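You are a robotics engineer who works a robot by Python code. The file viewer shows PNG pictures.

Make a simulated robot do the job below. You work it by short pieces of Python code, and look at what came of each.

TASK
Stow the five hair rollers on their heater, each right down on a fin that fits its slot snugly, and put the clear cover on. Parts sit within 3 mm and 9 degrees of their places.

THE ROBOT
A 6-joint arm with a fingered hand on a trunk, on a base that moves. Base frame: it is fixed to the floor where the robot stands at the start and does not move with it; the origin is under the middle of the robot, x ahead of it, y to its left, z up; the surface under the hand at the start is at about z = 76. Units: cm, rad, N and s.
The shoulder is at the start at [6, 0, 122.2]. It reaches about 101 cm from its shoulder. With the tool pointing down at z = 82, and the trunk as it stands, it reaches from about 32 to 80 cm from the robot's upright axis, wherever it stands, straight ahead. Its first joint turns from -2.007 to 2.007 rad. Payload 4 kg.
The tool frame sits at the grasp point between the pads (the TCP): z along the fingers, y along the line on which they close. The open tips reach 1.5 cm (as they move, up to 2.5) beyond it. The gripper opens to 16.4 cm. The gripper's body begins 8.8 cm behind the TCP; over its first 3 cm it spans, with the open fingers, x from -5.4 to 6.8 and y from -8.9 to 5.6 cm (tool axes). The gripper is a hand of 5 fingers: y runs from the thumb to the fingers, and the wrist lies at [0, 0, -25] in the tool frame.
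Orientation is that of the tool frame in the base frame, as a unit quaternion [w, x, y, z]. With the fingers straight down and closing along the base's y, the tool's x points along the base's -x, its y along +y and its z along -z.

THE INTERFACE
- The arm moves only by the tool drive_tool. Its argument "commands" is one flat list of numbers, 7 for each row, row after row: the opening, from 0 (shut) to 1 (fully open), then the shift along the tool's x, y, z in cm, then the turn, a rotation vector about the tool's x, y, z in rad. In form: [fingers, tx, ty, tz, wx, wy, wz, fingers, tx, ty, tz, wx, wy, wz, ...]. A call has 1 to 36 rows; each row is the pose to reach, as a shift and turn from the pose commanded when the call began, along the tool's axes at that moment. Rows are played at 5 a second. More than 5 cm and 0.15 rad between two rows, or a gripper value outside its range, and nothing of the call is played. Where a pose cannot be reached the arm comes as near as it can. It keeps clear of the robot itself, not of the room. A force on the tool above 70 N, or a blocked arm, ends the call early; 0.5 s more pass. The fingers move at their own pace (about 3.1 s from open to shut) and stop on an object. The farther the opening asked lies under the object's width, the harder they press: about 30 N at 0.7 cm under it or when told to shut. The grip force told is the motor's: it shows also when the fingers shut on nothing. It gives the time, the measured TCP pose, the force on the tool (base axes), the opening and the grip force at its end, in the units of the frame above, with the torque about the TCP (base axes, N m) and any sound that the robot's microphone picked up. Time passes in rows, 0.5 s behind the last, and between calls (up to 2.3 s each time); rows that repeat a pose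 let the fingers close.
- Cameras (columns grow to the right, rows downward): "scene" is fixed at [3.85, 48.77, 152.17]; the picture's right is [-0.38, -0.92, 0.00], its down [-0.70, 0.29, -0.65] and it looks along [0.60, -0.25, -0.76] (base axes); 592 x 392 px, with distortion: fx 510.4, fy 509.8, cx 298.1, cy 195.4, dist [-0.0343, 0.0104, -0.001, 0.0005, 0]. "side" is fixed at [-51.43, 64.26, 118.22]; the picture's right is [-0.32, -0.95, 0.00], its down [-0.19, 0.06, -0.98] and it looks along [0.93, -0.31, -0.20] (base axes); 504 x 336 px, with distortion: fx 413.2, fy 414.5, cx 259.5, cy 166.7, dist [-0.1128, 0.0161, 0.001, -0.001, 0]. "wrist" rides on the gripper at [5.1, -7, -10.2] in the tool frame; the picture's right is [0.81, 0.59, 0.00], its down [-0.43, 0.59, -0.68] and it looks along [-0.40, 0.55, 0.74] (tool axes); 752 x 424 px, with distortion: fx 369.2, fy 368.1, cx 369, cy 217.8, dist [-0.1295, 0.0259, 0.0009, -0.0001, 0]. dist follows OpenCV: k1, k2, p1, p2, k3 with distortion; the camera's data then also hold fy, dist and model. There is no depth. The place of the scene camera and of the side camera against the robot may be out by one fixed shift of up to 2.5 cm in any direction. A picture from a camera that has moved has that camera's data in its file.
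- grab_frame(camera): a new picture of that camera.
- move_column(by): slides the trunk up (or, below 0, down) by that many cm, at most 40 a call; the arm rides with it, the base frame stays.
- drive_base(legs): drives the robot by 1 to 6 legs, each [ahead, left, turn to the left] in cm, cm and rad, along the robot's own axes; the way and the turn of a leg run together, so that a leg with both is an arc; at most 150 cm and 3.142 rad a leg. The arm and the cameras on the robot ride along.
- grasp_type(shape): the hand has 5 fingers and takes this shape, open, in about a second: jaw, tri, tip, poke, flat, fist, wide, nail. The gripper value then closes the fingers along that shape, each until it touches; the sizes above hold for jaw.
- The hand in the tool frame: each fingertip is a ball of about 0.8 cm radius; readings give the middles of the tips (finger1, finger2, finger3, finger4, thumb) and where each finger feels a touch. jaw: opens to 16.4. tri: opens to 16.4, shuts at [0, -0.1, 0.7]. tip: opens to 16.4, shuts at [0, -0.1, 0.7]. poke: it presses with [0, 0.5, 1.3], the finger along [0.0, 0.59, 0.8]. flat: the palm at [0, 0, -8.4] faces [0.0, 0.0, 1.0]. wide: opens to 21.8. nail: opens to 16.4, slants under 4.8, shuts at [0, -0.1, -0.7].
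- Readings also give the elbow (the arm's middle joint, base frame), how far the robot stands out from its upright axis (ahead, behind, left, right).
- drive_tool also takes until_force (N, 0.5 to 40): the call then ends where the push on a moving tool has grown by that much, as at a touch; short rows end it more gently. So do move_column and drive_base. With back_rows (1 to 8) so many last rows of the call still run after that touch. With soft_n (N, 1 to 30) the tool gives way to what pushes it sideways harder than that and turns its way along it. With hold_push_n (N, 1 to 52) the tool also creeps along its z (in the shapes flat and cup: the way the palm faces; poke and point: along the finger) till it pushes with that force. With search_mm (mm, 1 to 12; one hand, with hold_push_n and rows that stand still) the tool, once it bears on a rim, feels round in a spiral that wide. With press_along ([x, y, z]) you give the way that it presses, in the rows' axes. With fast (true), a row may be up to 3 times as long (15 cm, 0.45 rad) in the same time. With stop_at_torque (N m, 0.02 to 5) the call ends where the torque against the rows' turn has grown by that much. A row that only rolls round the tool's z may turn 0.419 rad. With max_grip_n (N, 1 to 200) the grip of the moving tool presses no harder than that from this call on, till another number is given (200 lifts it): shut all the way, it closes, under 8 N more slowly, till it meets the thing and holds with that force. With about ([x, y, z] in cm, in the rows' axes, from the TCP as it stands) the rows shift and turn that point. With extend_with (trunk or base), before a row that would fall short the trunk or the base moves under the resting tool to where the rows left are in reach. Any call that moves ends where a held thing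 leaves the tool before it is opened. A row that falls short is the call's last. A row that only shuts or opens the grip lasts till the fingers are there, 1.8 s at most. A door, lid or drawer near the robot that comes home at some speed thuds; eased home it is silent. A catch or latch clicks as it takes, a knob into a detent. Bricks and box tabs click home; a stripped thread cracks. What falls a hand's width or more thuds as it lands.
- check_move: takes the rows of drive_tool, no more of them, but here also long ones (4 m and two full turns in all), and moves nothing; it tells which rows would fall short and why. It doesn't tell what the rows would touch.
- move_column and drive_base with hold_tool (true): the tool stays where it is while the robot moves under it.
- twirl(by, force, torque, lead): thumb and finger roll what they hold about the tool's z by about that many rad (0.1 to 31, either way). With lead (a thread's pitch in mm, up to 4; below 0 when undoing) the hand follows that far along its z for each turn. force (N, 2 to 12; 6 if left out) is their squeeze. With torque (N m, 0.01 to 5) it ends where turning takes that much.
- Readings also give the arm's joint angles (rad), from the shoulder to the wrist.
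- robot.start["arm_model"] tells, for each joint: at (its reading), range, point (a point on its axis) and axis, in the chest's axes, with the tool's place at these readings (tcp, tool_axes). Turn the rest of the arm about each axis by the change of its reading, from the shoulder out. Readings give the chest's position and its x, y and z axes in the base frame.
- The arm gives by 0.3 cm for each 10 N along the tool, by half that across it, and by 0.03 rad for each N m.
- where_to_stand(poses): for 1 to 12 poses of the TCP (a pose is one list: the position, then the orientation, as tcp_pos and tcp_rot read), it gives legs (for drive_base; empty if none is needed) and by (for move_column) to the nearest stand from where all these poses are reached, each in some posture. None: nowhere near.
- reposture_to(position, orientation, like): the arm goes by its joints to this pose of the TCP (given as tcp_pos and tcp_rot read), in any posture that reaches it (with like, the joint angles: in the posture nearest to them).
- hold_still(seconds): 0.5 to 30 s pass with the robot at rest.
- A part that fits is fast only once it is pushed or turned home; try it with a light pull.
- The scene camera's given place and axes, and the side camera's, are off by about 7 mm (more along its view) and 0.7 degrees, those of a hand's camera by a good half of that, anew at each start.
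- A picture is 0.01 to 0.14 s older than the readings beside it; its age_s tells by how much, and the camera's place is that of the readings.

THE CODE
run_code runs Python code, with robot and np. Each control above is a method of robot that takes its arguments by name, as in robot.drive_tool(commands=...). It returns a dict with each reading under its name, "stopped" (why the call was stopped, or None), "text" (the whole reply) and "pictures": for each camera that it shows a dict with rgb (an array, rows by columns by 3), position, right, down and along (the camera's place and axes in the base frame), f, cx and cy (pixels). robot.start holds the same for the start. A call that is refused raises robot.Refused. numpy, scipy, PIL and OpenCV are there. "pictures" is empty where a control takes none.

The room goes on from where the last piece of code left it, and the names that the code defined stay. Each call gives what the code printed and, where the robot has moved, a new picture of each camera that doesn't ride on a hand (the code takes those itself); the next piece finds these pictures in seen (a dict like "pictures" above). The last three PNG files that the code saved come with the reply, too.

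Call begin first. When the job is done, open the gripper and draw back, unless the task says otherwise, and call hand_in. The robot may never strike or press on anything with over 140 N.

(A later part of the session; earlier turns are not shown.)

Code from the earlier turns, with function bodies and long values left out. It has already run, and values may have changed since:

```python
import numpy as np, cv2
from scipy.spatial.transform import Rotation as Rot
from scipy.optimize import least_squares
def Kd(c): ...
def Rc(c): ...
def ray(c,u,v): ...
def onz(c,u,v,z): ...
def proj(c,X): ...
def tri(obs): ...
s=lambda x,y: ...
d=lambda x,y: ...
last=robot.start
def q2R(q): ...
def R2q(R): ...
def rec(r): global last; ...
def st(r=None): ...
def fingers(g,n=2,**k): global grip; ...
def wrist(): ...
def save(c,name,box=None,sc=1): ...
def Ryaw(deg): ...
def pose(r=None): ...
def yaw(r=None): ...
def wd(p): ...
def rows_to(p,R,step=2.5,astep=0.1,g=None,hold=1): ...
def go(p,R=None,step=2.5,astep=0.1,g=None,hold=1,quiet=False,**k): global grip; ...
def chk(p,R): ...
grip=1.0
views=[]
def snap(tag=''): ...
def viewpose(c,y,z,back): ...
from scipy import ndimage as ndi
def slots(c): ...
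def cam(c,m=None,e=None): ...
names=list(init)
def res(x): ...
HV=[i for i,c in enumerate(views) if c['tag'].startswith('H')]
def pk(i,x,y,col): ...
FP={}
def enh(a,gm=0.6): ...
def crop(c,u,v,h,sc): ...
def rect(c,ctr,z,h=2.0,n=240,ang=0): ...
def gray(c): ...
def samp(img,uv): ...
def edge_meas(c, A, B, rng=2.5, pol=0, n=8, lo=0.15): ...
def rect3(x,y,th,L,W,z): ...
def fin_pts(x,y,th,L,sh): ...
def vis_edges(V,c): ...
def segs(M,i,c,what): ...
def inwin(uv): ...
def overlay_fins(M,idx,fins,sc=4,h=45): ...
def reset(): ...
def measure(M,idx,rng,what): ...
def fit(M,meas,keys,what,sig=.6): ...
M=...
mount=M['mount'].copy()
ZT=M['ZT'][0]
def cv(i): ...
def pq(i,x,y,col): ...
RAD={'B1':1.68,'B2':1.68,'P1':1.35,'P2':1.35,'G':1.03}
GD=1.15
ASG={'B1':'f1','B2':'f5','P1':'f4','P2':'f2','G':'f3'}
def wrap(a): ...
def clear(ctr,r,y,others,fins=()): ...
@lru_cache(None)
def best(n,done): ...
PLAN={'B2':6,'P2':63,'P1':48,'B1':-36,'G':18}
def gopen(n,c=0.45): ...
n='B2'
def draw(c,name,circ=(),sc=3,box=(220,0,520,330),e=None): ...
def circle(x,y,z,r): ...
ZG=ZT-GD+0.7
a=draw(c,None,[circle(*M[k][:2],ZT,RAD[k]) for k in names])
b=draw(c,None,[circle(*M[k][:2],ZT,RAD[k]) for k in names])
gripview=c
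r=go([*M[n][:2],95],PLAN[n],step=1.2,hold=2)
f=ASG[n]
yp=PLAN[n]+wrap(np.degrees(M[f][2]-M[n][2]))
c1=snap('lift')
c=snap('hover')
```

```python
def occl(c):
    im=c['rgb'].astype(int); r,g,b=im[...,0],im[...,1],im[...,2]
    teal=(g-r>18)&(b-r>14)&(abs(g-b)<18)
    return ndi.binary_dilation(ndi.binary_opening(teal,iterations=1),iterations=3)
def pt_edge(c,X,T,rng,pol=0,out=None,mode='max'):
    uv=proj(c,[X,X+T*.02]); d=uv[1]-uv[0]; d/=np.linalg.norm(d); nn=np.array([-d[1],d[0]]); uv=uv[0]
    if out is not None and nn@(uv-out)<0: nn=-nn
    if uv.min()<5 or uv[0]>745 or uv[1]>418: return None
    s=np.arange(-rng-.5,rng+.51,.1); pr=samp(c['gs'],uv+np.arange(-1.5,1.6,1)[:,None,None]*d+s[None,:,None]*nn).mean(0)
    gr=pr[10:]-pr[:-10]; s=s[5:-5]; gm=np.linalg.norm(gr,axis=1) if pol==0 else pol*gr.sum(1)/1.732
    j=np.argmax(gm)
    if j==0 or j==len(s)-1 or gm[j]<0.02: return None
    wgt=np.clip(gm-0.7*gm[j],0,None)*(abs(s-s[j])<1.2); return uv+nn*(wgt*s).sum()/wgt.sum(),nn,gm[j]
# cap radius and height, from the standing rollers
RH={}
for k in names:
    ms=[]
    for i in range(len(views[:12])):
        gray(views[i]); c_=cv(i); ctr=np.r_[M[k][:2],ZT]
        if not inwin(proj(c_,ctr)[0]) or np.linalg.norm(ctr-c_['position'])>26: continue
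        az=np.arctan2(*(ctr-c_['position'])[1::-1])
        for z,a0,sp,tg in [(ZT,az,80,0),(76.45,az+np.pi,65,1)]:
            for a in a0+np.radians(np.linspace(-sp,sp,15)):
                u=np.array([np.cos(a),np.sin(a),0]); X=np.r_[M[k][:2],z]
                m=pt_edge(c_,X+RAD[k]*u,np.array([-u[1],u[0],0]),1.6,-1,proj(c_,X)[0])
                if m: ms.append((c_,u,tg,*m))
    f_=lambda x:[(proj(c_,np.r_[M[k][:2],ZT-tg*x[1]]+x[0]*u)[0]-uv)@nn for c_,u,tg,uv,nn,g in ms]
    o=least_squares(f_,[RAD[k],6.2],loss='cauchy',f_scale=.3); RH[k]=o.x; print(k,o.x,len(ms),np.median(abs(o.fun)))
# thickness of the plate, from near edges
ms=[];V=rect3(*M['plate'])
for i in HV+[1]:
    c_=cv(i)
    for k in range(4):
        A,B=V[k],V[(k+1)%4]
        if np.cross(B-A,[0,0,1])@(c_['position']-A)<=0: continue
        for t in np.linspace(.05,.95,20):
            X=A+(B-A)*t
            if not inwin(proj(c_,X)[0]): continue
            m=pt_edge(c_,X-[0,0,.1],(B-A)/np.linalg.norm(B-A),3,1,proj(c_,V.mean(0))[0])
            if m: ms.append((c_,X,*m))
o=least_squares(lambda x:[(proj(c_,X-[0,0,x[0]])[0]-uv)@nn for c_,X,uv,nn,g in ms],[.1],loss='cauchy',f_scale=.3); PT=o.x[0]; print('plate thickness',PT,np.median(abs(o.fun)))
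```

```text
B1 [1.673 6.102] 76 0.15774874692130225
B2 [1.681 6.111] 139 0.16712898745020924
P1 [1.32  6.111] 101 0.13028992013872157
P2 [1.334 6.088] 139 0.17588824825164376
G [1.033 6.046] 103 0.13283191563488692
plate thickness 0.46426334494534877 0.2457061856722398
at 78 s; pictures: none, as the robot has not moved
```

```python
ms=[]
for i in HV+[1,7,8]:
    c_=cv(i)
    for k in range(4):
        A,B=V[k],V[(k+1)%4]
        if np.cross(B-A,[0,0,1])@(c_['position']-A)<=0: continue
        for t in np.linspace(.05,.95,20):
            X=A+(B-A)*t
            if not inwin(proj(c_,X)[0]): continue
            m=pt_edge(c_,X-[0,0,.45],(B-A)/np.linalg.norm(B-A),2.5,1,proj(c_,V.mean(0))[0])
            if m: ms.append((c_,X,*m))
o=least_squares(lambda x:[(proj(c_,X-[0,0,x[0]])[0]-uv)@nn for c_,X,uv,nn,g in ms],[.45],loss='cauchy',f_scale=.3); PT=o.x[0]; print('plate thickness',PT,np.median(abs(o.fun)),len(ms))
def rob(r,s): return np.sign(r)*np.sqrt(np.log1p((r/s)**2))*s
def irls(f,x0,s=.4,it=10):
    x=np.array(x0,float)
    for k in range(it):
        r,q=f(x); J=np.array([(np.r_[f(x+1e-5*e)]-np.r_[r,q])/1e-5 for e in np.eye(len(x))]).T
        s_=max(s,3*0.6**k); wv=np.r_[1/.6/np.sqrt(1+(r/s_)**2),np.ones(len(q))]
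        Jw=J*wv[:,None]; x=x-np.linalg.lstsq(Jw,np.r_[r,q]*wv,rcond=None)[0]
    return x,f(x)[0],np.sqrt(np.diag(np.linalg.inv(Jw.T@Jw)))
placed=[]
def locate(c,vmax=112,skip=None):
    gray(c); oc=occl(c); e=np.zeros(6); Vp=rect3(*M['plate'])
    for rng in [4,2.5,1.5]:
        c_=cam(c,mount,e); ms=[]
        def add(X,T,rng,pol,out):
            uv=proj(c_,X)[0]
            if not(200<uv[0]<545 and 6<uv[1]<vmax) or oc[int(uv[1]),int(uv[0])]: return
            if skip and skip(uv): return
            m=pt_edge(c_,X,T/np.linalg.norm(T),rng,pol,out)
            if m: ms.append((X,*m))
        for k in range(4):
            A,B=Vp[k],Vp[(k+1)%4]; near=np.cross(B-A,[0,0,1])@(c_['position']-A)>0
            for t in np.linspace(.03,.97,40): add(A+(B-A)*t-[0,0,PT*near],B-A,rng,1,proj(c_,Vp.mean(0))[0])
        if rng<4:
          for fn in FP:
            if fn in [ASG[k] for k in placed]: continue
            Vf=fin_pts(*M[fn],M['sh'])
            for a,b in vis_edges(Vf,c_):
                L=np.linalg.norm(Vf[a]-Vf[b])
                if L<.6: continue
                for t in np.linspace(.2,.8,int(2+L)): add(Vf[a]+(Vf[b]-Vf[a])*t,Vf[b]-Vf[a],1.5,0,None)
        for k in placed:
            if k+'_top' not in M: continue
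            Vs=rect3(*M[k+'_top'][:3],M[k][3],M['SW'][0],M[k+'_top'][3])
            for j in range(4):
                for t in ([.2,.4,.6,.8] if j%2==0 else [.5]): add(Vs[j]+(Vs[(j+1)%4]-Vs[j])*t,Vs[(j+1)%4]-Vs[j],rng,1,proj(c_,Vs.mean(0))[0])
        X=np.array([m[0] for m in ms]);uv=np.array([m[1] for m in ms]);nn=np.array([m[2] for m in ms]);wt=np.array([min(1,m[3]/.08) for m in ms])
        e,r,sd=irls(lambda x:(wt*((proj(cam(c,mount,x),X)-uv)*nn).sum(1),x/[.07,.07,.04,.002,.002,.002]),e)
    return e,len(ms),np.median(abs(r)),uv
def inhand(c,n,h0):
    # h: top centre (tool frame, 3), tilt about tool x,y, slot angle about tool z
    gray(c); oc=occl(c); p,R=c['tcp']; c_=cam(c,mount); r_,H=RH[n]; h=np.array(h0,float)
    cz=R.inv().apply(c_['position']-p); az=np.arctan2(-cz[1],-cz[0])
    def W(h,L,slot):
        L=np.array(L,float); Lz=Rot.from_rotvec([0,0,h[5]]).apply(L); L=np.where(np.array(slot)[:,None],Lz,L)
        return p+R.apply(h[:3]+Rot.from_rotvec([h[3],h[4],0]).apply(L))
    L=[];Vs=rect3(0,0,0,M[n][3],M['SW'][0],0)
    for j in range(4):
        for t in (np.linspace(.15,.85,8) if j%2==0 else [.35,.5,.65]): L.append((Vs[j]+(Vs[(j+1)%4]-Vs[j])*t,Vs[(j+1)%4]-Vs[j],True,1,0))
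    for z,a0,sp in [(0,az,88),(H,az+np.pi,75)]:
        for a in a0+np.radians(np.linspace(-sp,sp,30)):
            u=np.array([np.cos(a),np.sin(a),0]); L.append((r_*u+[0,0,z],np.array([-u[1],u[0],0]),False,-1,z))
    for rng in [7,4,2,1.5]:
        ms=[]
        for X,T,sl,pol,z in L:
            w3=W(h,[X,X+T/np.linalg.norm(T),[0,0,z]],[sl]*3); uv=proj(c_,w3[0])[0]
            if z>0 and oc[int(uv[1]),int(uv[0])]: continue
            m=pt_edge(c_,w3[0],w3[1]-w3[0],min(rng,5) if sl else rng,pol,proj(c_,w3[2])[0])
            if m: ms.append((X,sl,*m))
        X=np.array([m[0] for m in ms]);sl=[m[1] for m in ms];uv=np.array([m[2] for m in ms]);nn=np.array([m[3] for m in ms]);wt=np.array([min(1,m[4]/.08) for m in ms])
        h,r,sd=irls(lambda x:(wt*((proj(c_,W(x,X,sl))-uv)*nn).sum(1),(x-h0)/[.2,.2,.05,.03,.03,.2]),h)
    return h,len(ms),np.median(abs(r)),uv,sd
def h_init(c,n):
    p,R=c['tcp']; d=R.inv().apply([np.cos(M[n][2]),np.sin(M[n][2]),0]); ax=R.inv().apply([0,0,-1])
    return np.r_[R.inv().apply(np.r_[M[n][:2],ZT]-p),-ax[1],ax[0],np.arctan2(d[1],d[0])]
def align(c,n,h0,name='a.png'):
    h,k,md,uv1,sd=inhand(c,n,h0); print('in hand',h,k,round(md,2),sd)
    p,R=c['tcp']; c_=cam(c,mount); Rt=Rot.from_rotvec([h[3],h[4],0]); bt=h[:3]+Rt.apply([0,0,RH[n][1]])
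    ub=proj(c_,p+R.apply(bt))[0]; rp=RH[n][0]/np.linalg.norm(p+R.apply(bt)-c_['position'])*369
    e,k,md,uv2=locate(c,skip=lambda uv:np.hypot(uv[0]-ub[0],min(0,uv[1]-ub[1]))<rp+5); print('cam err',e,k,round(md,2))
    pt=p+e[:3]; Rw=Rot.from_rotvec(e[3:])*R; f=ASG[n]
    B=pt+Rw.apply(bt); ax=(Rw*Rt).apply([0,0,1]); d=(Rw*Rt).apply([np.cos(h[5]),np.sin(h[5]),0])
    dy=wrap(np.degrees(M[f][2]-np.arctan2(d[1],d[0])))
    print('bottom',B,'fin-bottom',M[f][:2]-B[:2],'axis',ax,'dyaw',round(dy,2))
    im=draw(c,None,box=(190,0,560,270),sc=3)
    for q in np.vstack([uv1,uv2]): cv2.circle(im,tuple(np.round((q-[190,0]+.5)*3-.5).astype(int)),1,(255,0,0),-1)
    save(im,name)
    return dict(h=h,p=pt,R=Rw,bt=bt,B=B,ax=ax,dy=dy,err=M[f][:2]-B[:2])
h0=h_init(gripview,n); print(h0)
A_=align(c,n,h0)
```

```text
plate thickness 0.4071290895755162 0.14558132531935492 116
[-0.115 -0.044 -0.32   0.002  0.    -2.684]
in hand [ 0.064  0.147 -0.323  0.011  0.013 -2.68 ] 76 0.13 [0.015 0.02  0.023 0.003 0.003 0.017]
cam err [ 0.061  0.003 -0.015  0.    -0.001  0.   ] 76 0.06
bottom [37.004 42.678 86.447] fin-bottom [ 0.068 -0.053] axis [-0.009 -0.01  -1.   ] dyaw -0.34
at 78 s; pictures: a.png
```

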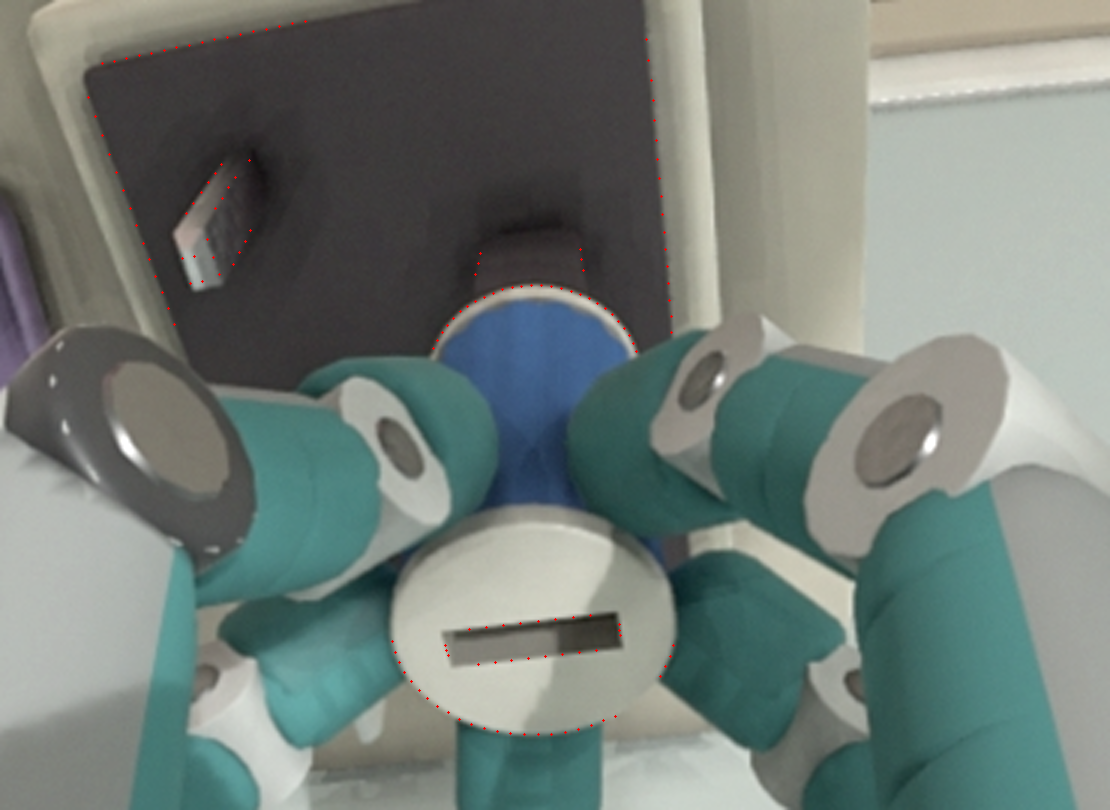

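```python
def rel(dp,dw=(0,0,0),n=1,hold=2,g=None,quiet=False,**k):
    global grip
    if g is not None: grip=g
    R=pose()[1]; a=R.inv().apply(np.array(dp,float)); b=R.inv().apply(np.array(dw,float))
    rows=[[grip,*(a*(i+1)/n),*(b*(i+1)/n)] for i in range(n)]; rows+=[rows[-1]]*hold
    r=rec(robot.drive_tool(commands=[float(x) for q in rows for x in q],**k))
    if not quiet or r['stopped']: st(r)
    return r
def correct(A,n,zb):
    dw=np.cross(A['ax'],[0,0,-1])+[0,0,np.radians(A['dy'])]
    Bn=A['p']+(Rot.from_rotvec(dw)*A['R']).apply(A['bt'])
    return rel(np.r_[M[ASG[n]][:2],zb]-Bn,dw,n=3,hold=3)
correct(A_,n,85.75); c=snap('hover2'); A_=align(c,n,A_['h'])
```

```text
t 79.4 pos [37.28, 42.58, 91.54] rot [0.003, 0.01, 1.0, 0.004] F [0.7, -0.8, -0.7] T [0.0, -0.01, -0.05] gap 2.79 gf 9.7 stop None
in hand [ 0.027  0.067 -0.293  0.011  0.014 -2.676] 76 0.14 [0.015 0.02  0.023 0.003 0.003 0.017]
cam err [ 0.037 -0.036 -0.005 -0.    -0.001  0.   ] 75 0.05
bottom [37.247 42.587 85.717] fin-bottom [-0.175  0.038] axis [-0.007 -0.004 -1.   ] dyaw 0.13
at 79 s; pictures: scene, side, a.png
```

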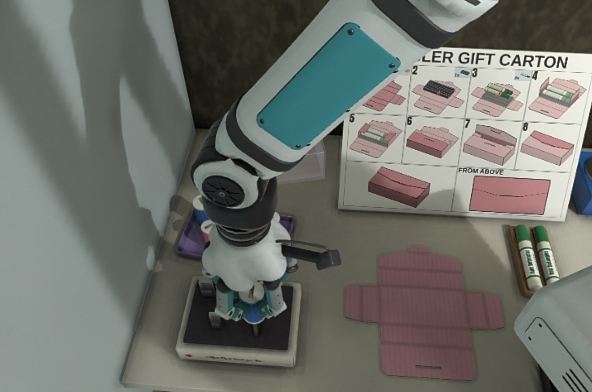

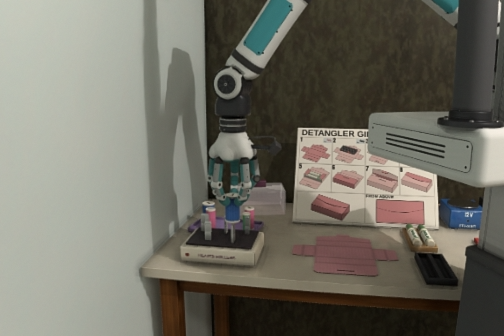

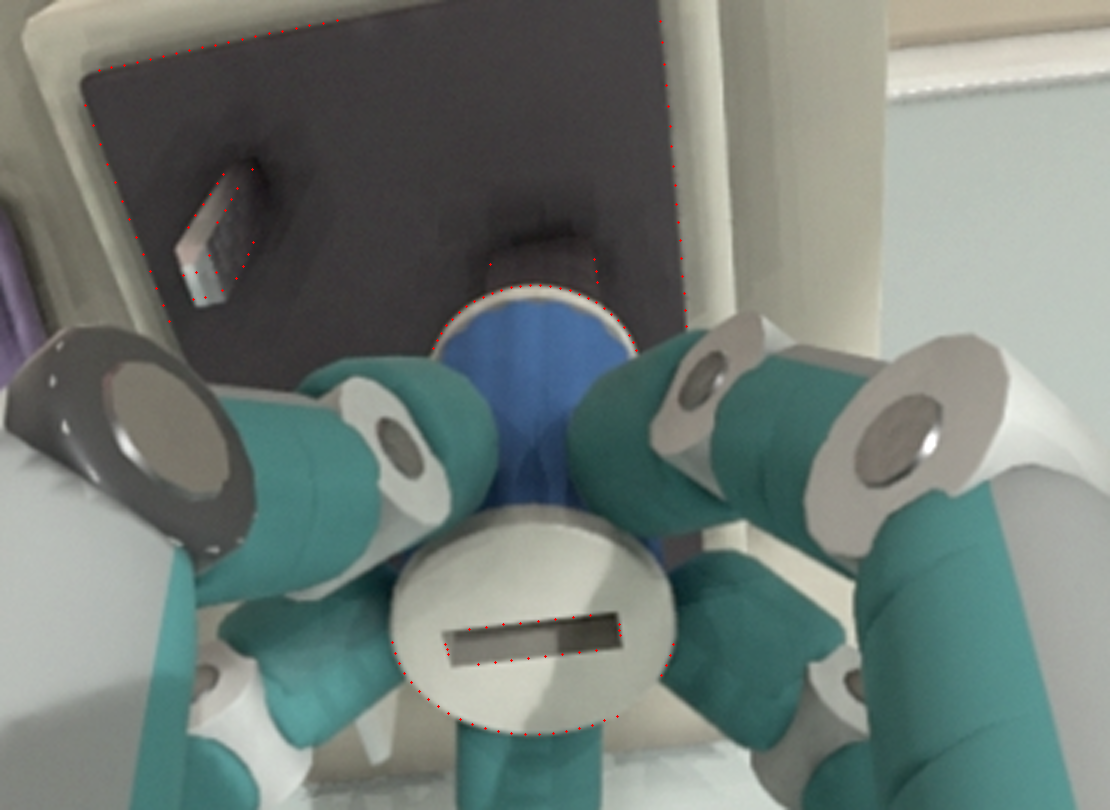

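```python
ps=np.array([v['tcp'][1].inv().apply(v['position']-v['tcp'][0]) for v in views]); print(ps)
Rs=Rot.from_matrix([v['tcp'][1].as_matrix().T@Rc(v) for v in views]); Rm=Rs.mean(); print((Rm.inv()*Rs).as_rotvec().std(0))
PM=np.median(ps,0); print(PM)
def snap(tag=''):
    c=dict(wrist()); R=Rot.from_matrix(Rc(c))*Rm.inv(); c['tcp']=(np.array(c['position'])-R.apply(PM),R); c['tag']=tag; views.append(c); return c
c=snap(); print(c['tcp'][0]); A_=align(c,n,h0)
rel([*(A_['err']*.8),0],hold=3); c=snap(); print(c['tcp'][0]); A_=align(c,n,A_['h'])
```

```text
[[  5.02   -7.04  -10.024]
 [  5.241  -7.109 -10.293]
 [  5.091  -7.13  -10.234]
 [  4.856  -6.863 -10.25 ]
 [  5.019  -6.924 -10.289]
 [  5.197  -7.133 -10.3  ]
 [  5.11   -7.079 -10.133]
 [  5.018  -6.885 -10.273]
 [  5.203  -7.1   -10.12 ]
 [  5.16   -7.04  -10.106]
 [  5.01   -7.092 -10.203]
 [  4.933  -7.051 -10.089]
 [  5.074  -6.981 -10.148]
 [  5.02   -7.096 -10.095]
 [  5.03   -7.095 -10.095]
 [  5.106  -7.056 -10.125]
 [  5.147  -7.044 -10.161]
 [  5.098  -7.083 -10.138]]
[0.001 0.001 0.001]
[  5.083  -7.068 -10.143]
[37.256 42.553 91.522]
in hand [ 0.002  0.096 -0.307  0.01   0.013 -2.676] 76 0.15 [0.015 0.02  0.023 0.003 0.003 0.017]
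cam err [ 0.039 -0.036 -0.005 -0.    -0.001 -0.   ] 75 0.06
bottom [37.249 42.588 85.714] fin-bottom [-0.176  0.037] axis [-0.007 -0.004 -1.   ] dyaw 0.11
t 80.3 pos [37.07, 42.44, 91.58] rot [0.003, 0.01, 1.0, 0.004] F [0.1, 0.2, -1.1] T [0.0, -0.01, -0.01] gap 2.79 gf 10.3 stop None
[36.957 42.399 91.45 ]
in hand [ 0.     0.098 -0.303  0.011  0.013 -2.676] 75 0.13 [0.015 0.02  0.023 0.003 0.003 0.017]
cam err [ 0.112  0.017  0.037 -0.    -0.001  0.   ] 77 0.07
bottom [37.032 42.489 85.68 ] fin-bottom [0.04  0.136] axis [-0.006 -0.004 -1.   ] dyaw 0.12
at 80 s; pictures: scene, side, a.png
```

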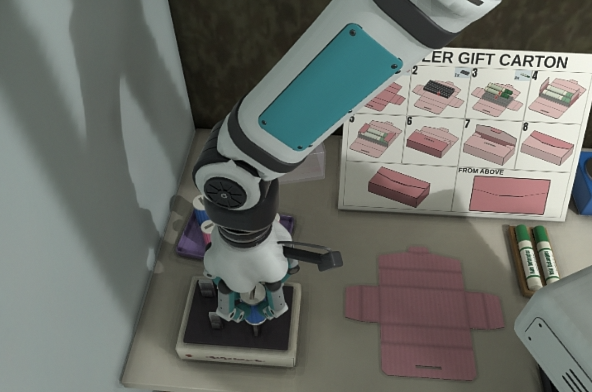

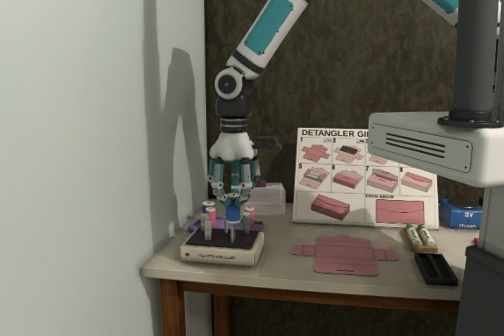

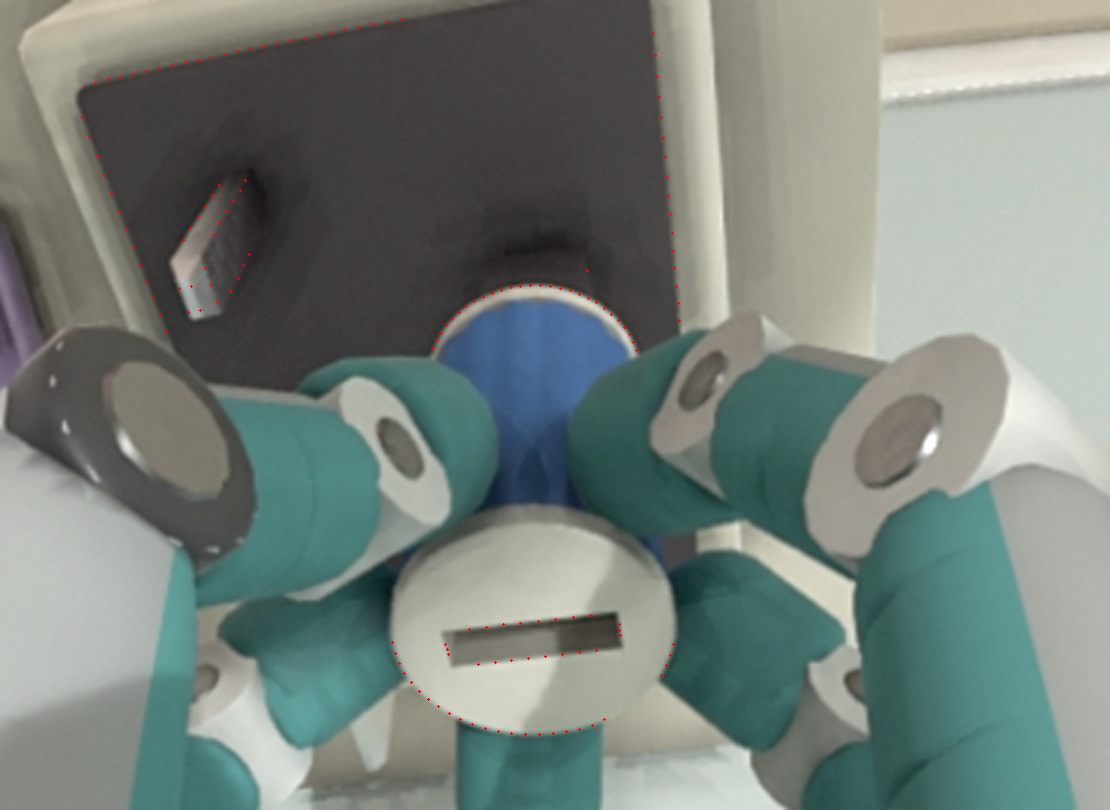

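```python
def fine(A,n,zb=85.5,tol=.07,tries=4):
    for t in range(tries):
        if np.linalg.norm(A['err'])<tol and abs(A['B'][2]-zb)<.25: break
        rel([*(A['err']*.7),zb-A['B'][2]],hold=3,quiet=True); A=align(snap(),n,A['h'])
    return A
A_=fine(A_,n)
r=rel([0,0,-1.4],n=7,hold=2,until_force=4); c=snap(); A_=align(c,n,A_['h'])
```

```text
in hand [-0.002  0.102 -0.301  0.011  0.014 -2.676] 75 0.13 [0.015 0.02  0.023 0.003 0.003 0.017]
cam err [-0.001 -0.074 -0.057 -0.     0.    -0.   ] 74 0.06
bottom [36.932 42.66  85.587] fin-bottom [ 0.141 -0.035] axis [-0.007 -0.003 -1.   ] dyaw 0.14
in hand [-0.001  0.099 -0.303  0.011  0.013 -2.675] 75 0.14 [0.016 0.02  0.023 0.003 0.003 0.017]
cam err [ 0.09  -0.016  0.064 -0.    -0.001  0.   ] 73 0.07
bottom [37.084 42.628 85.412] fin-bottom [-0.011 -0.003] axis [-0.006 -0.004 -1.   ] dyaw 0.16
t 84.1 pos [37.18, 42.57, 89.77] rot [0.003, 0.01, 1.0, 0.003] F [-0.9, 0.3, -0.1] T [-0.01, 0.04, -0.01] gap 2.79 gf 10.0 stop None
in hand [-0.003  0.084 -0.315  0.006  0.022 -2.679] 76 0.11 [0.016 0.02  0.023 0.003 0.003 0.017]
cam err [-0.022  0.038  0.06   0.     0.     0.   ] 74 0.07
bottom [37.115 42.607 84.022] fin-bottom [-0.042  0.018] axis [-0.017 -0.    -1.   ] dyaw -0.06
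at 84 s; pictures: scene, side, a.png
```

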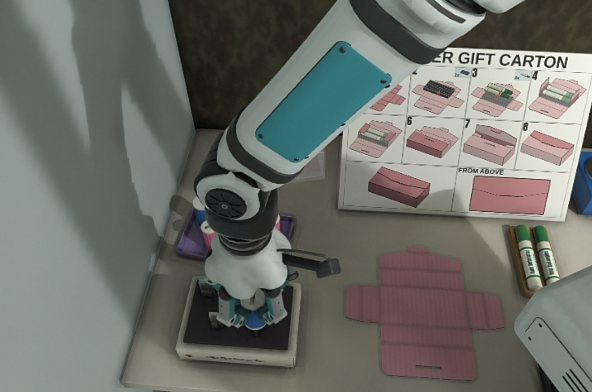

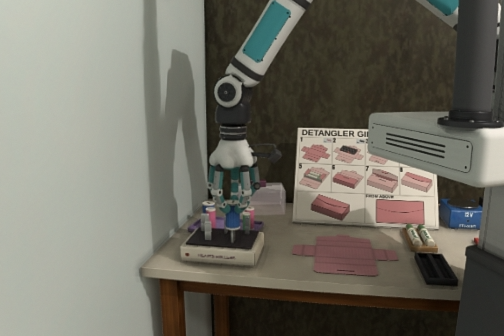

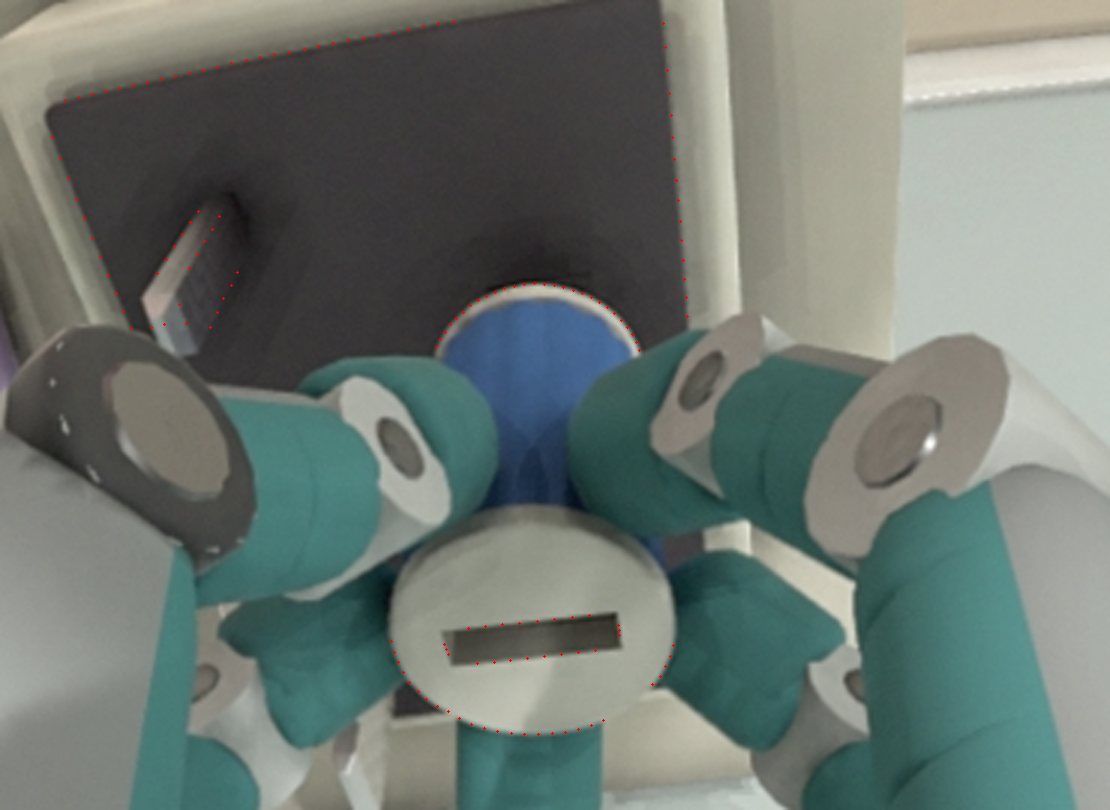

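```python
def toperr(A,n): return M[ASG[n]][:2]-(A['B']-A['ax']*RH[n][1])[:2]
print(toperr(A_,n))
r=rel([*(toperr(A_,n)*.8),-1.6],n=6,hold=2,until_force=4); c=snap(); A_=align(c,n,A_['h']); print(toperr(A_,n))
if not r['stopped']:
    r=rel([*(toperr(A_,n)*.7),80.56-0.25-A_['B'][2]],n=10,hold=2,until_force=4); c=snap(); A_=align(c,n,A_['h']); print(toperr(A_,n)); print(r['text'])
```

```text
[-0.143  0.016]
t 85.9 pos [37.0, 42.59, 88.21] rot [0.004, 0.011, 1.0, 0.003] F [0.4, -0.7, -0.3] T [0.0, 0.05, 0.0] gap 2.79 gf 10.0 stop None
in hand [ 0.009  0.076 -0.324  0.01   0.014 -2.675] 80 0.1 [0.015 0.019 0.022 0.003 0.002 0.016]
cam err [-0.007  0.123 -0.009  0.001  0.     0.   ] 68 0.06
bottom [37.03  42.639 82.519] fin-bottom [ 0.043 -0.014] axis [-0.007 -0.002 -1.   ] dyaw 0.21
[ 0.    -0.025]
t 88.4 pos [36.97, 42.66, 86.45] rot [0.004, 0.011, 1.0, 0.003] F [2.1, -0.6, 0.9] T [-0.05, -0.01, -0.01] gap 2.78 gf 9.7 stop stopped in row 10: the force on the tool changed by as much as was asked; the commanded pose now lies on the row's line, as far along as the tool got
in hand [ 0.     0.07  -0.327  0.01   0.011 -2.674] 80 0.09 [0.015 0.019 0.022 0.003 0.002 0.016]
cam err [ 0.201  0.082  0.017  0.    -0.001  0.   ] 51 0.06
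bottom [37.031 42.672 80.724] fin-bottom [ 0.042 -0.047] axis [-0.005 -0.002 -1.   ] dyaw 0.23
[ 0.012 -0.056]
clock: 88.4
tcp_pos: [36.97, 42.66, 86.45]
tcp_rot: [0.004, 0.011, 1.0, 0.003]
ft_force: [2.1, -0.6, 0.9]
ft_torque: [-0.05, -0.01, -0.01]
finger_gap: 2.78
finger_force: 9.7
shape: jaw
fingertips: [[2.12, -0.67, 0.65], [1.34, 1.88, 0.66], [-1.42, 1.91, 0.69], [-2.1, -0.81, 0.55], [0.03, -2.06, 0.73]]
touch: [[1.44, -0.51, 0.57], [1.01, 1.42, 0.62], [-1.07, 1.4, 0.6], [-1.59, -0.49, 0.56], [-0.01, -1.6, 0.71]]
joint angles: [-0.942, 0.792, 0.0, 1.803, -0.002, 0.534, -0.607]
elbow: [22.32, 22.39, 144.18]
joints allow a turn about the tool's z of: [3.491, -2.443]
trunk travel left (down, up): [-75.0, 24.0]
robot x, y, heading: [-0.48, 0.07, 0.003]
stands out: [43.5, 33.1, 48.7, 31.0]
chest position: [0.1, 0.39, 122.18]
chest axes: [[1.0, -0.0001, -0.001], [0.0001, 1.0, -0.0025], [0.001, 0.0025, 1.0]]
stopped in row 10: the force on the tool changed by as much as was asked; the commanded pose now lies on the row's line, as far along as the tool got
at 88 s; pictures: scene, side, a.png
```

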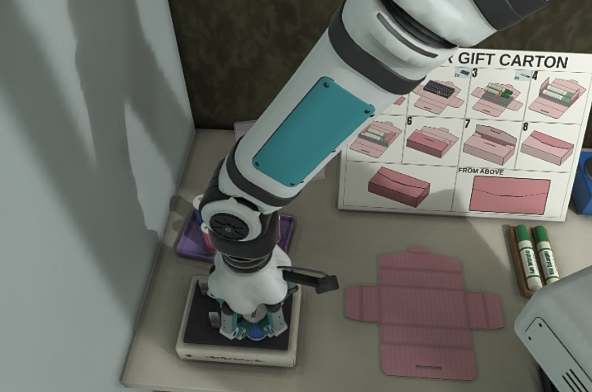

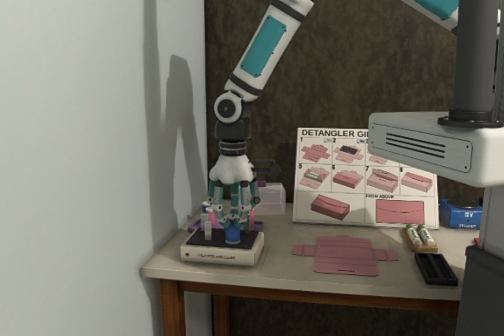

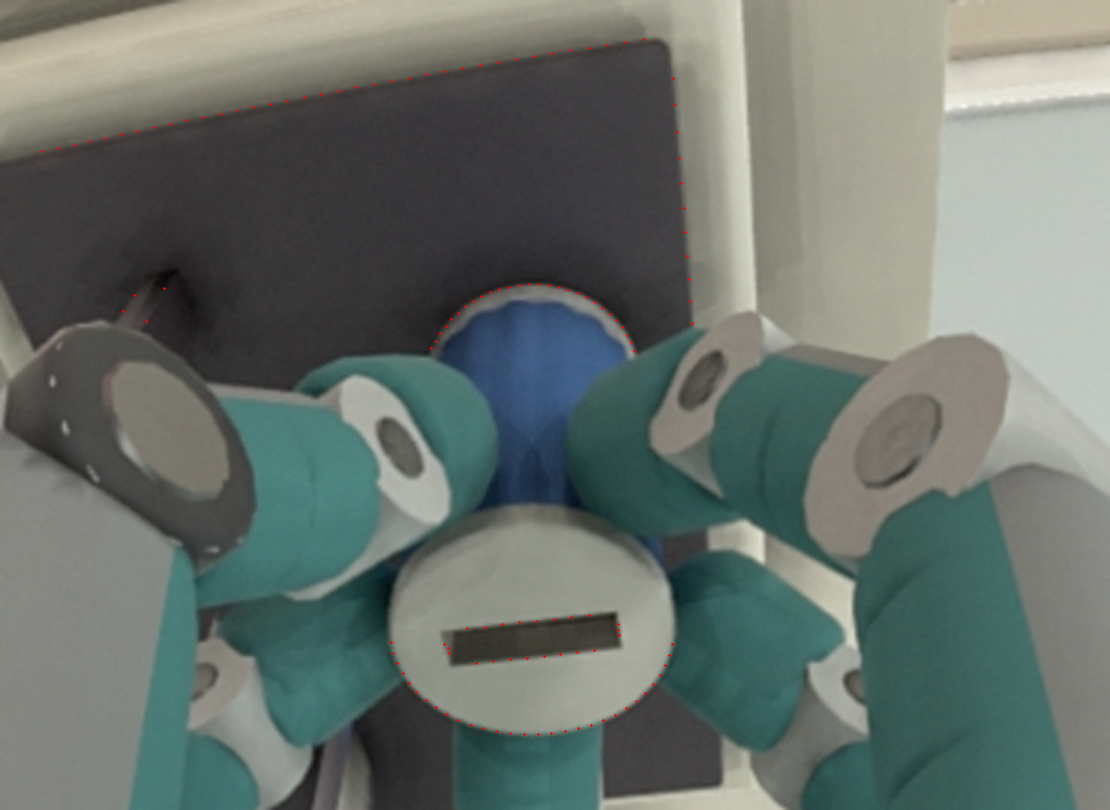

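```python
r=rel([0,0,0],n=1,hold=6,hold_push_n=5); print(r.get('mean force')); c=snap(); A_=align(c,n,A_['h'])
def release(n):
    r=rel([0,0,0.08],n=1,hold=0,quiet=True)
    r=fingers(gopen(n,.35),4); st(r)
    r=rel([0,0,3.5],n=7,hold=0,until_force=5)
    if not r['stopped']: rel([0,0,4],n=3,hold=2)
release(n); placed.append(n)
c=snap(); draw(c,'b.png',[circle(*M[ASG[n]][:2],80.56+6.2,RAD[n])],box=(190,0,560,270))
```

```text
t 90.1 pos [36.99, 42.67, 86.42] rot [0.004, 0.01, 1.0, 0.003] F [-0.4, -1.2, 4.3] T [-0.06, 0.03, 0.0] gap 2.79 gf 10.4 stop None
[0.07, -1.43, 4.0]
in hand [ 0.007  0.073 -0.344  0.011  0.012 -2.677] 80 0.08 [0.015 0.019 0.022 0.003 0.002 0.016]
cam err [ 0.201  0.078  0.018  0.    -0.001  0.   ] 50 0.04
bottom [37.038 42.676 80.712] fin-bottom [ 0.035 -0.051] axis [-0.006 -0.002 -1.   ] dyaw 0.03
t 92.3 pos [36.98, 42.65, 86.34] rot [0.004, 0.011, 1.0, 0.003] F [-0.9, 0.0, -0.8] T [-0.03, -0.01, 0.02] gap 4.15 gf 0.0 stop None
t 94.1 pos [37.07, 42.56, 89.86] rot [0.004, 0.011, 1.0, 0.003] F [0.7, -0.1, -0.1] T [-0.03, 0.03, 0.02] gap 4.15 gf 0.1 stop None
t 95.3 pos [36.95, 42.72, 93.8] rot [0.004, 0.011, 1.0, 0.003] F [0.0, 0.4, 0.4] T [0.03, -0.03, 0.01] gap 4.14 gf 0.0 stop None
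at 95 s; pictures: scene, side, a.png, b.png
```

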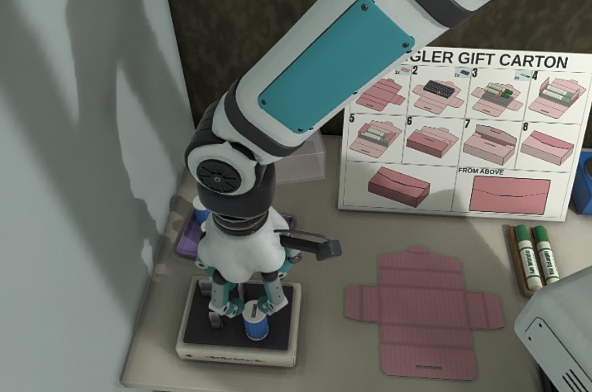

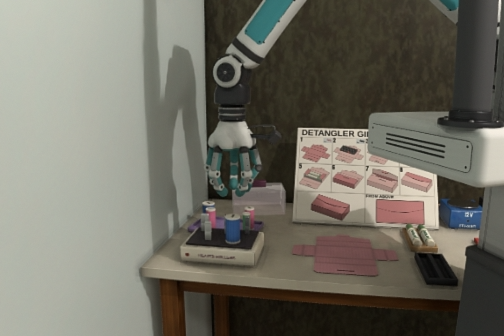

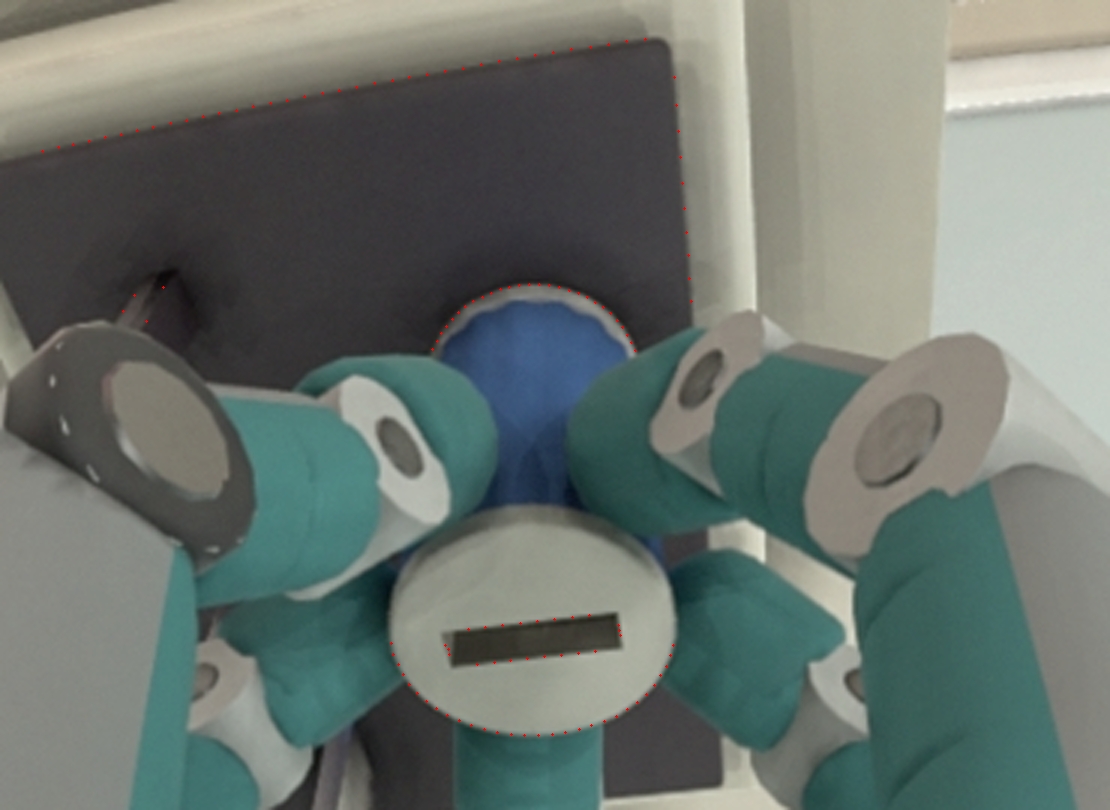

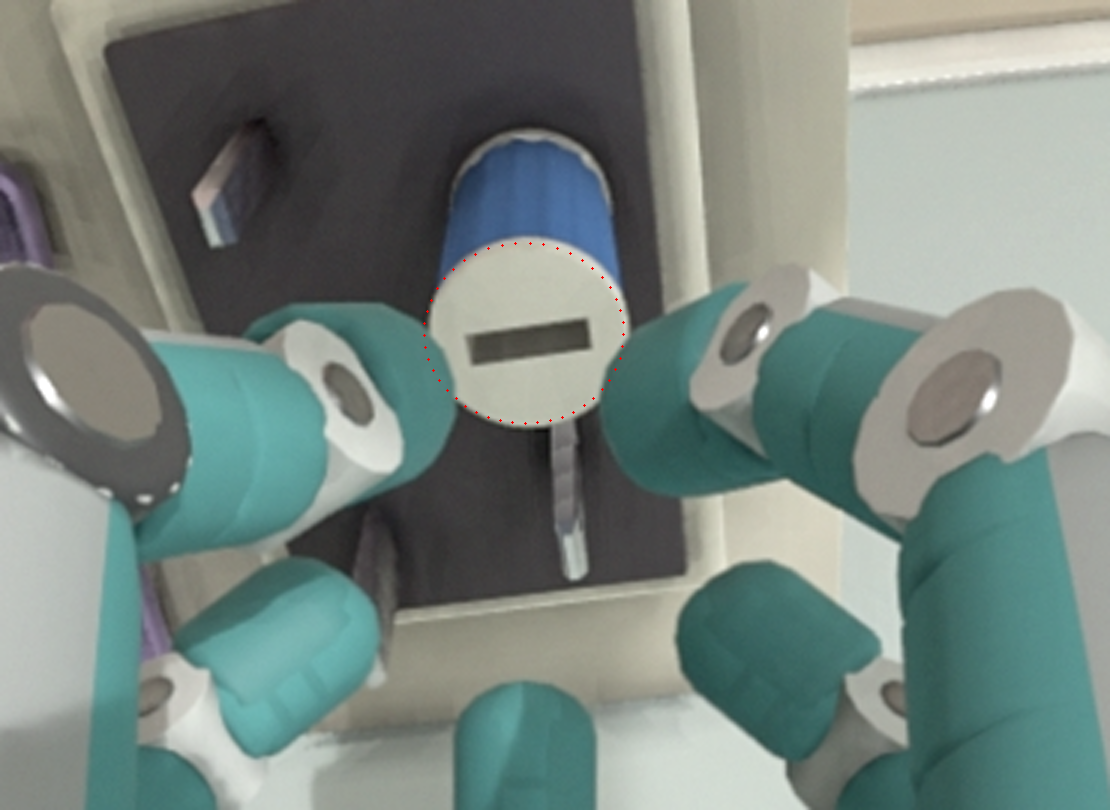

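```python
print(locate(c,vmax=95)[:3])
M['B2_top']=np.r_[M['f5'][:3],86.8]
def approach(n):
    go([*M[n][:2],94],PLAN[n],quiet=True,g=gopen(n))
    go([*M[n][:2],85.5],PLAN[n],step=1.5,hold=3); 
    c=snap('pre'); print(c['tcp'][0][:2]-M[n][:2])
    return draw(c,None,[circle(*M[k][:2],ZT,RAD[k]) for k in names if k not in placed])
def grab(n):
    p=(pose()[0]+views[-1]['tcp'][0])/2
    r=rel(np.r_[M[n][:2],ZG]-p,n=6,hold=2,until_force=3)
    if not r['stopped']:
        r=fingers(0,8,max_grip_n=10); st(r); print(r.get('touch'))
    c=snap('grip'); return c,draw(c,None,[circle(*M[k][:2],ZT,RAD[k]) for k in names if k not in placed])
n='P2'
a=approach(n); gripview,b=grab(n); save(np.hstack([a,b]),'a.png')
```

```text
(array([ 0.005, -0.041,  0.049, -0.001,  0.   ,  0.   ]), 57, np.float64(0.09894465402164133))
t 100.0 pos [54.52, 33.34, 85.5] rot [0.002, -0.523, 0.852, -0.001] F [1.0, 0.7, 0.1] T [0.02, 0.04, -0.01] gap 3.51 gf 0.0 stop None
[-0.094 -0.158]
t 101.8 pos [54.69, 33.49, 82.28] rot [0.002, -0.523, 0.852, -0.001] F [-1.2, -0.2, -0.1] T [0.0, 0.01, 0.02] gap 3.51 gf 0.0 stop None
t 104.0 pos [54.69, 33.49, 82.29] rot [0.002, -0.523, 0.852, -0.001] F [0.2, 0.3, 0.6] T [-0.01, 0.01, 0.02] gap 2.13 gf 10.2 stop None
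[[1.28, -0.41, 0.59], [0.78, 1.27, 0.6], [-0.82, 1.11, 0.6], [-1.24, -0.39, 0.63], [0.07, -1.25, 0.65]]
at 104 s; pictures: scene, side, a.png
```

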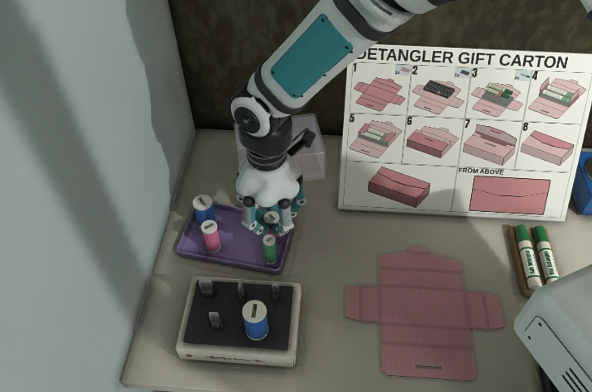

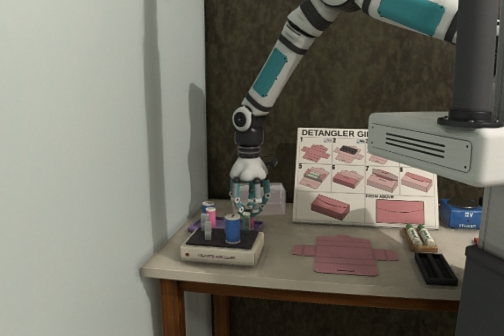

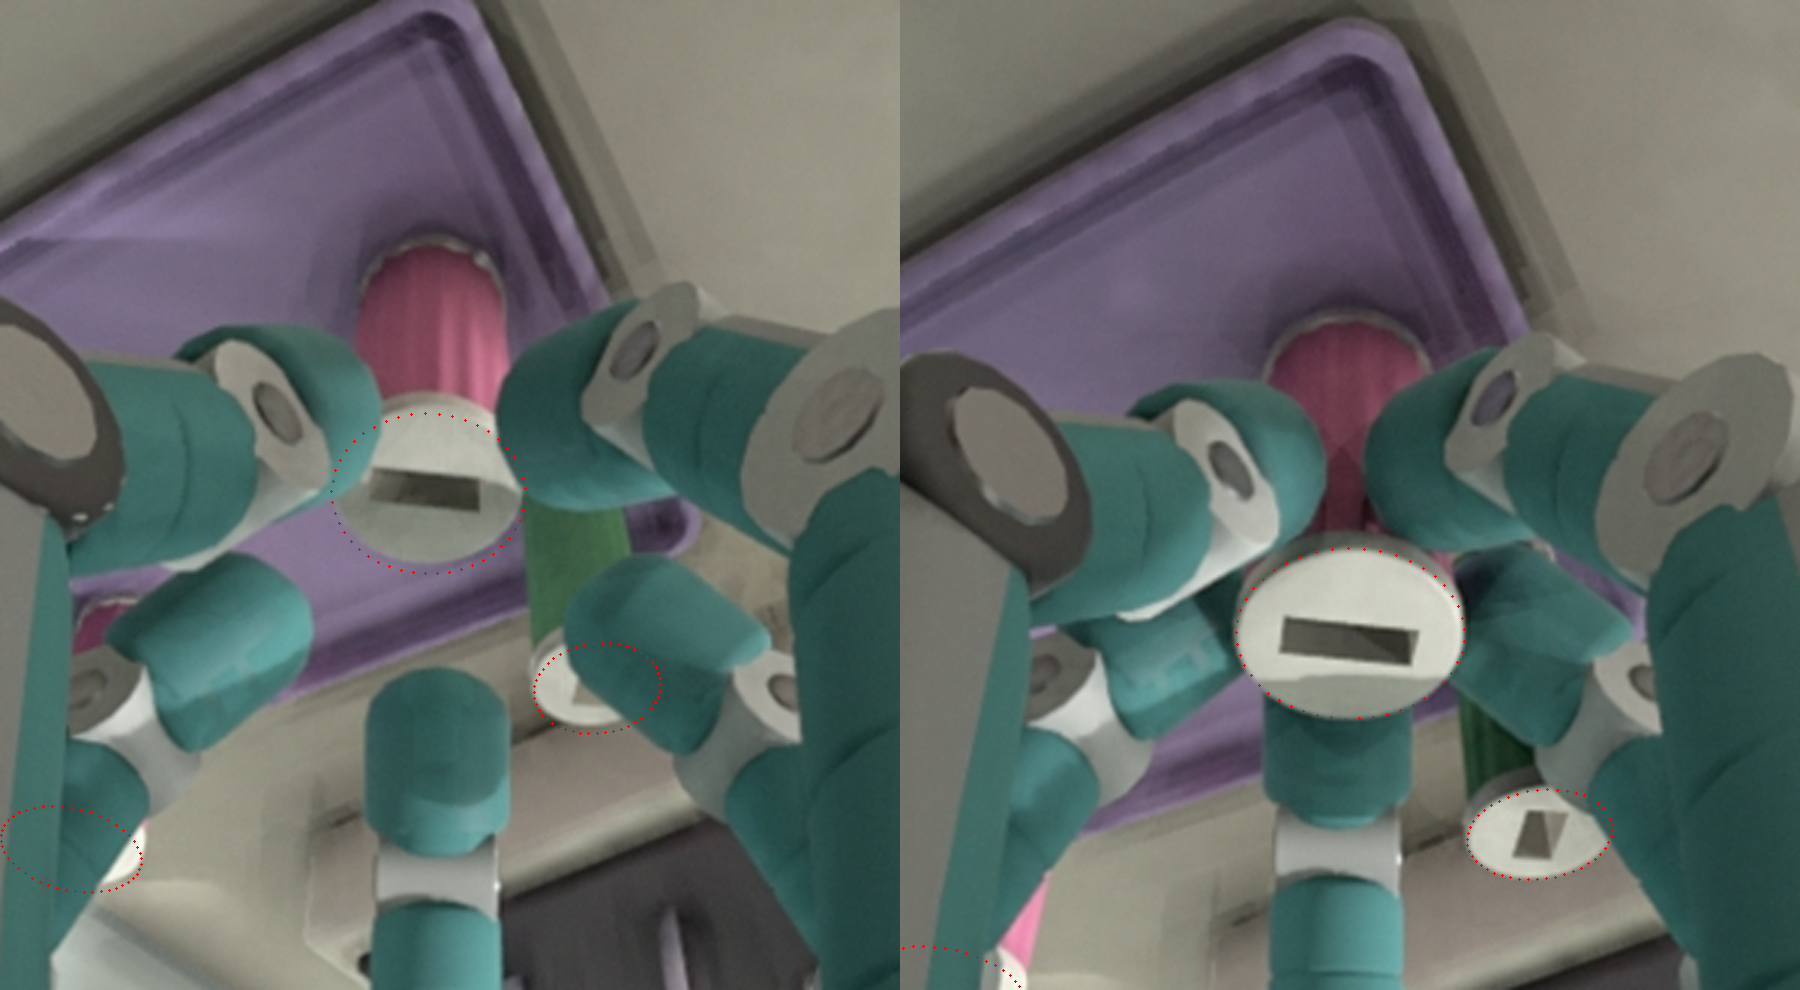

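```python
def carry(n):
    global h0
    h0=h_init(gripview,n); f=ASG[n]; yp=PLAN[n]+wrap(np.degrees(M[f][2]-M[n][2]))
    r=rel([0,0,2],n=4,hold=0,quiet=True)
    r=go([*M[n][:2],95.5],PLAN[n],step=1.5,hold=0,quiet=True)
    go([*M[f][:2],95.5],yp,step=2,hold=1,quiet=True)
    go([*M[f][:2],92.3],yp,step=1,hold=3,until_force=4)
    A=align(snap('hover'),n,h0)
    return A
A_=carry(n)
if np.linalg.norm(A_['err'])<.5 and abs(A_['dy'])<6:
    correct(A_,n,85.75); A_=align(snap(),n,A_['h']); A_=fine(A_,n)
```

```text
t 111.5 pos [42.89, 42.86, 92.29] rot [0.0, -0.13, 0.991, 0.0] F [0.3, 0.5, 0.3] T [-0.02, -0.02, 0.0] gap 2.14 gf 10.7 stop None
in hand [ 0.078  0.07  -0.394  0.003  0.014 -2.358] 81 0.15 [0.017 0.023 0.027 0.003 0.002 0.022]
cam err [ 0.092 -0.039 -0.015  0.     0.     0.001] 49 0.11
bottom [42.696 42.852 86.65 ] fin-bottom [0.368 0.018] axis [-0.012 -0.004 -1.   ] dyaw 2.59
t 112.8 pos [43.1, 42.95, 91.39] rot [0.006, -0.152, 0.988, 0.005] F [-0.1, 0.6, -0.9] T [0.0, -0.01, -0.01] gap 2.14 gf 9.9 stop None
in hand [ 0.083  0.065 -0.401  0.003  0.013 -2.357] 82 0.16 [0.017 0.023 0.027 0.003 0.002 0.022]
cam err [ 0.08   0.073  0.046  0.     0.001 -0.001] 51 0.15
bottom [43.061 43.016 85.713] fin-bottom [ 0.003 -0.146] axis [ 0.     0.008 -1.   ] dyaw 0.18
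in hand [ 0.099  0.058 -0.402  0.     0.007 -2.355] 82 0.17 [0.017 0.023 0.027 0.003 0.003 0.022]
cam err [ 0.064 -0.01   0.009  0.001  0.001  0.001] 51 0.13
bottom [43.137 42.827 85.467] fin-bottom [-0.073  0.043] axis [ 0.003  0.01  -1.   ] dyaw 0.29
in hand [ 0.1    0.056 -0.404  0.     0.007 -2.355] 82 0.17 [0.017 0.023 0.027 0.003 0.002 0.022]
cam err [ 0.062 -0.012  0.008  0.     0.001  0.001] 50 0.15
bottom [43.129 42.833 85.469] fin-bottom [-0.065  0.037] axis [ 0.004  0.01  -1.   ] dyaw 0.28
in hand [ 0.1    0.056 -0.404  0.     0.007 -2.355] 82 0.17 [0.017 0.023 0.027 0.003 0.003 0.022]
cam err [-0.11   0.014 -0.044  0.001  0.001  0.002] 52 0.19
bottom [43.087 42.868 85.593] fin-bottom [-0.023  0.002] axis [ 0.004  0.01  -1.   ] dyaw 0.22
at 116 s; pictures: scene, side, a.png
```

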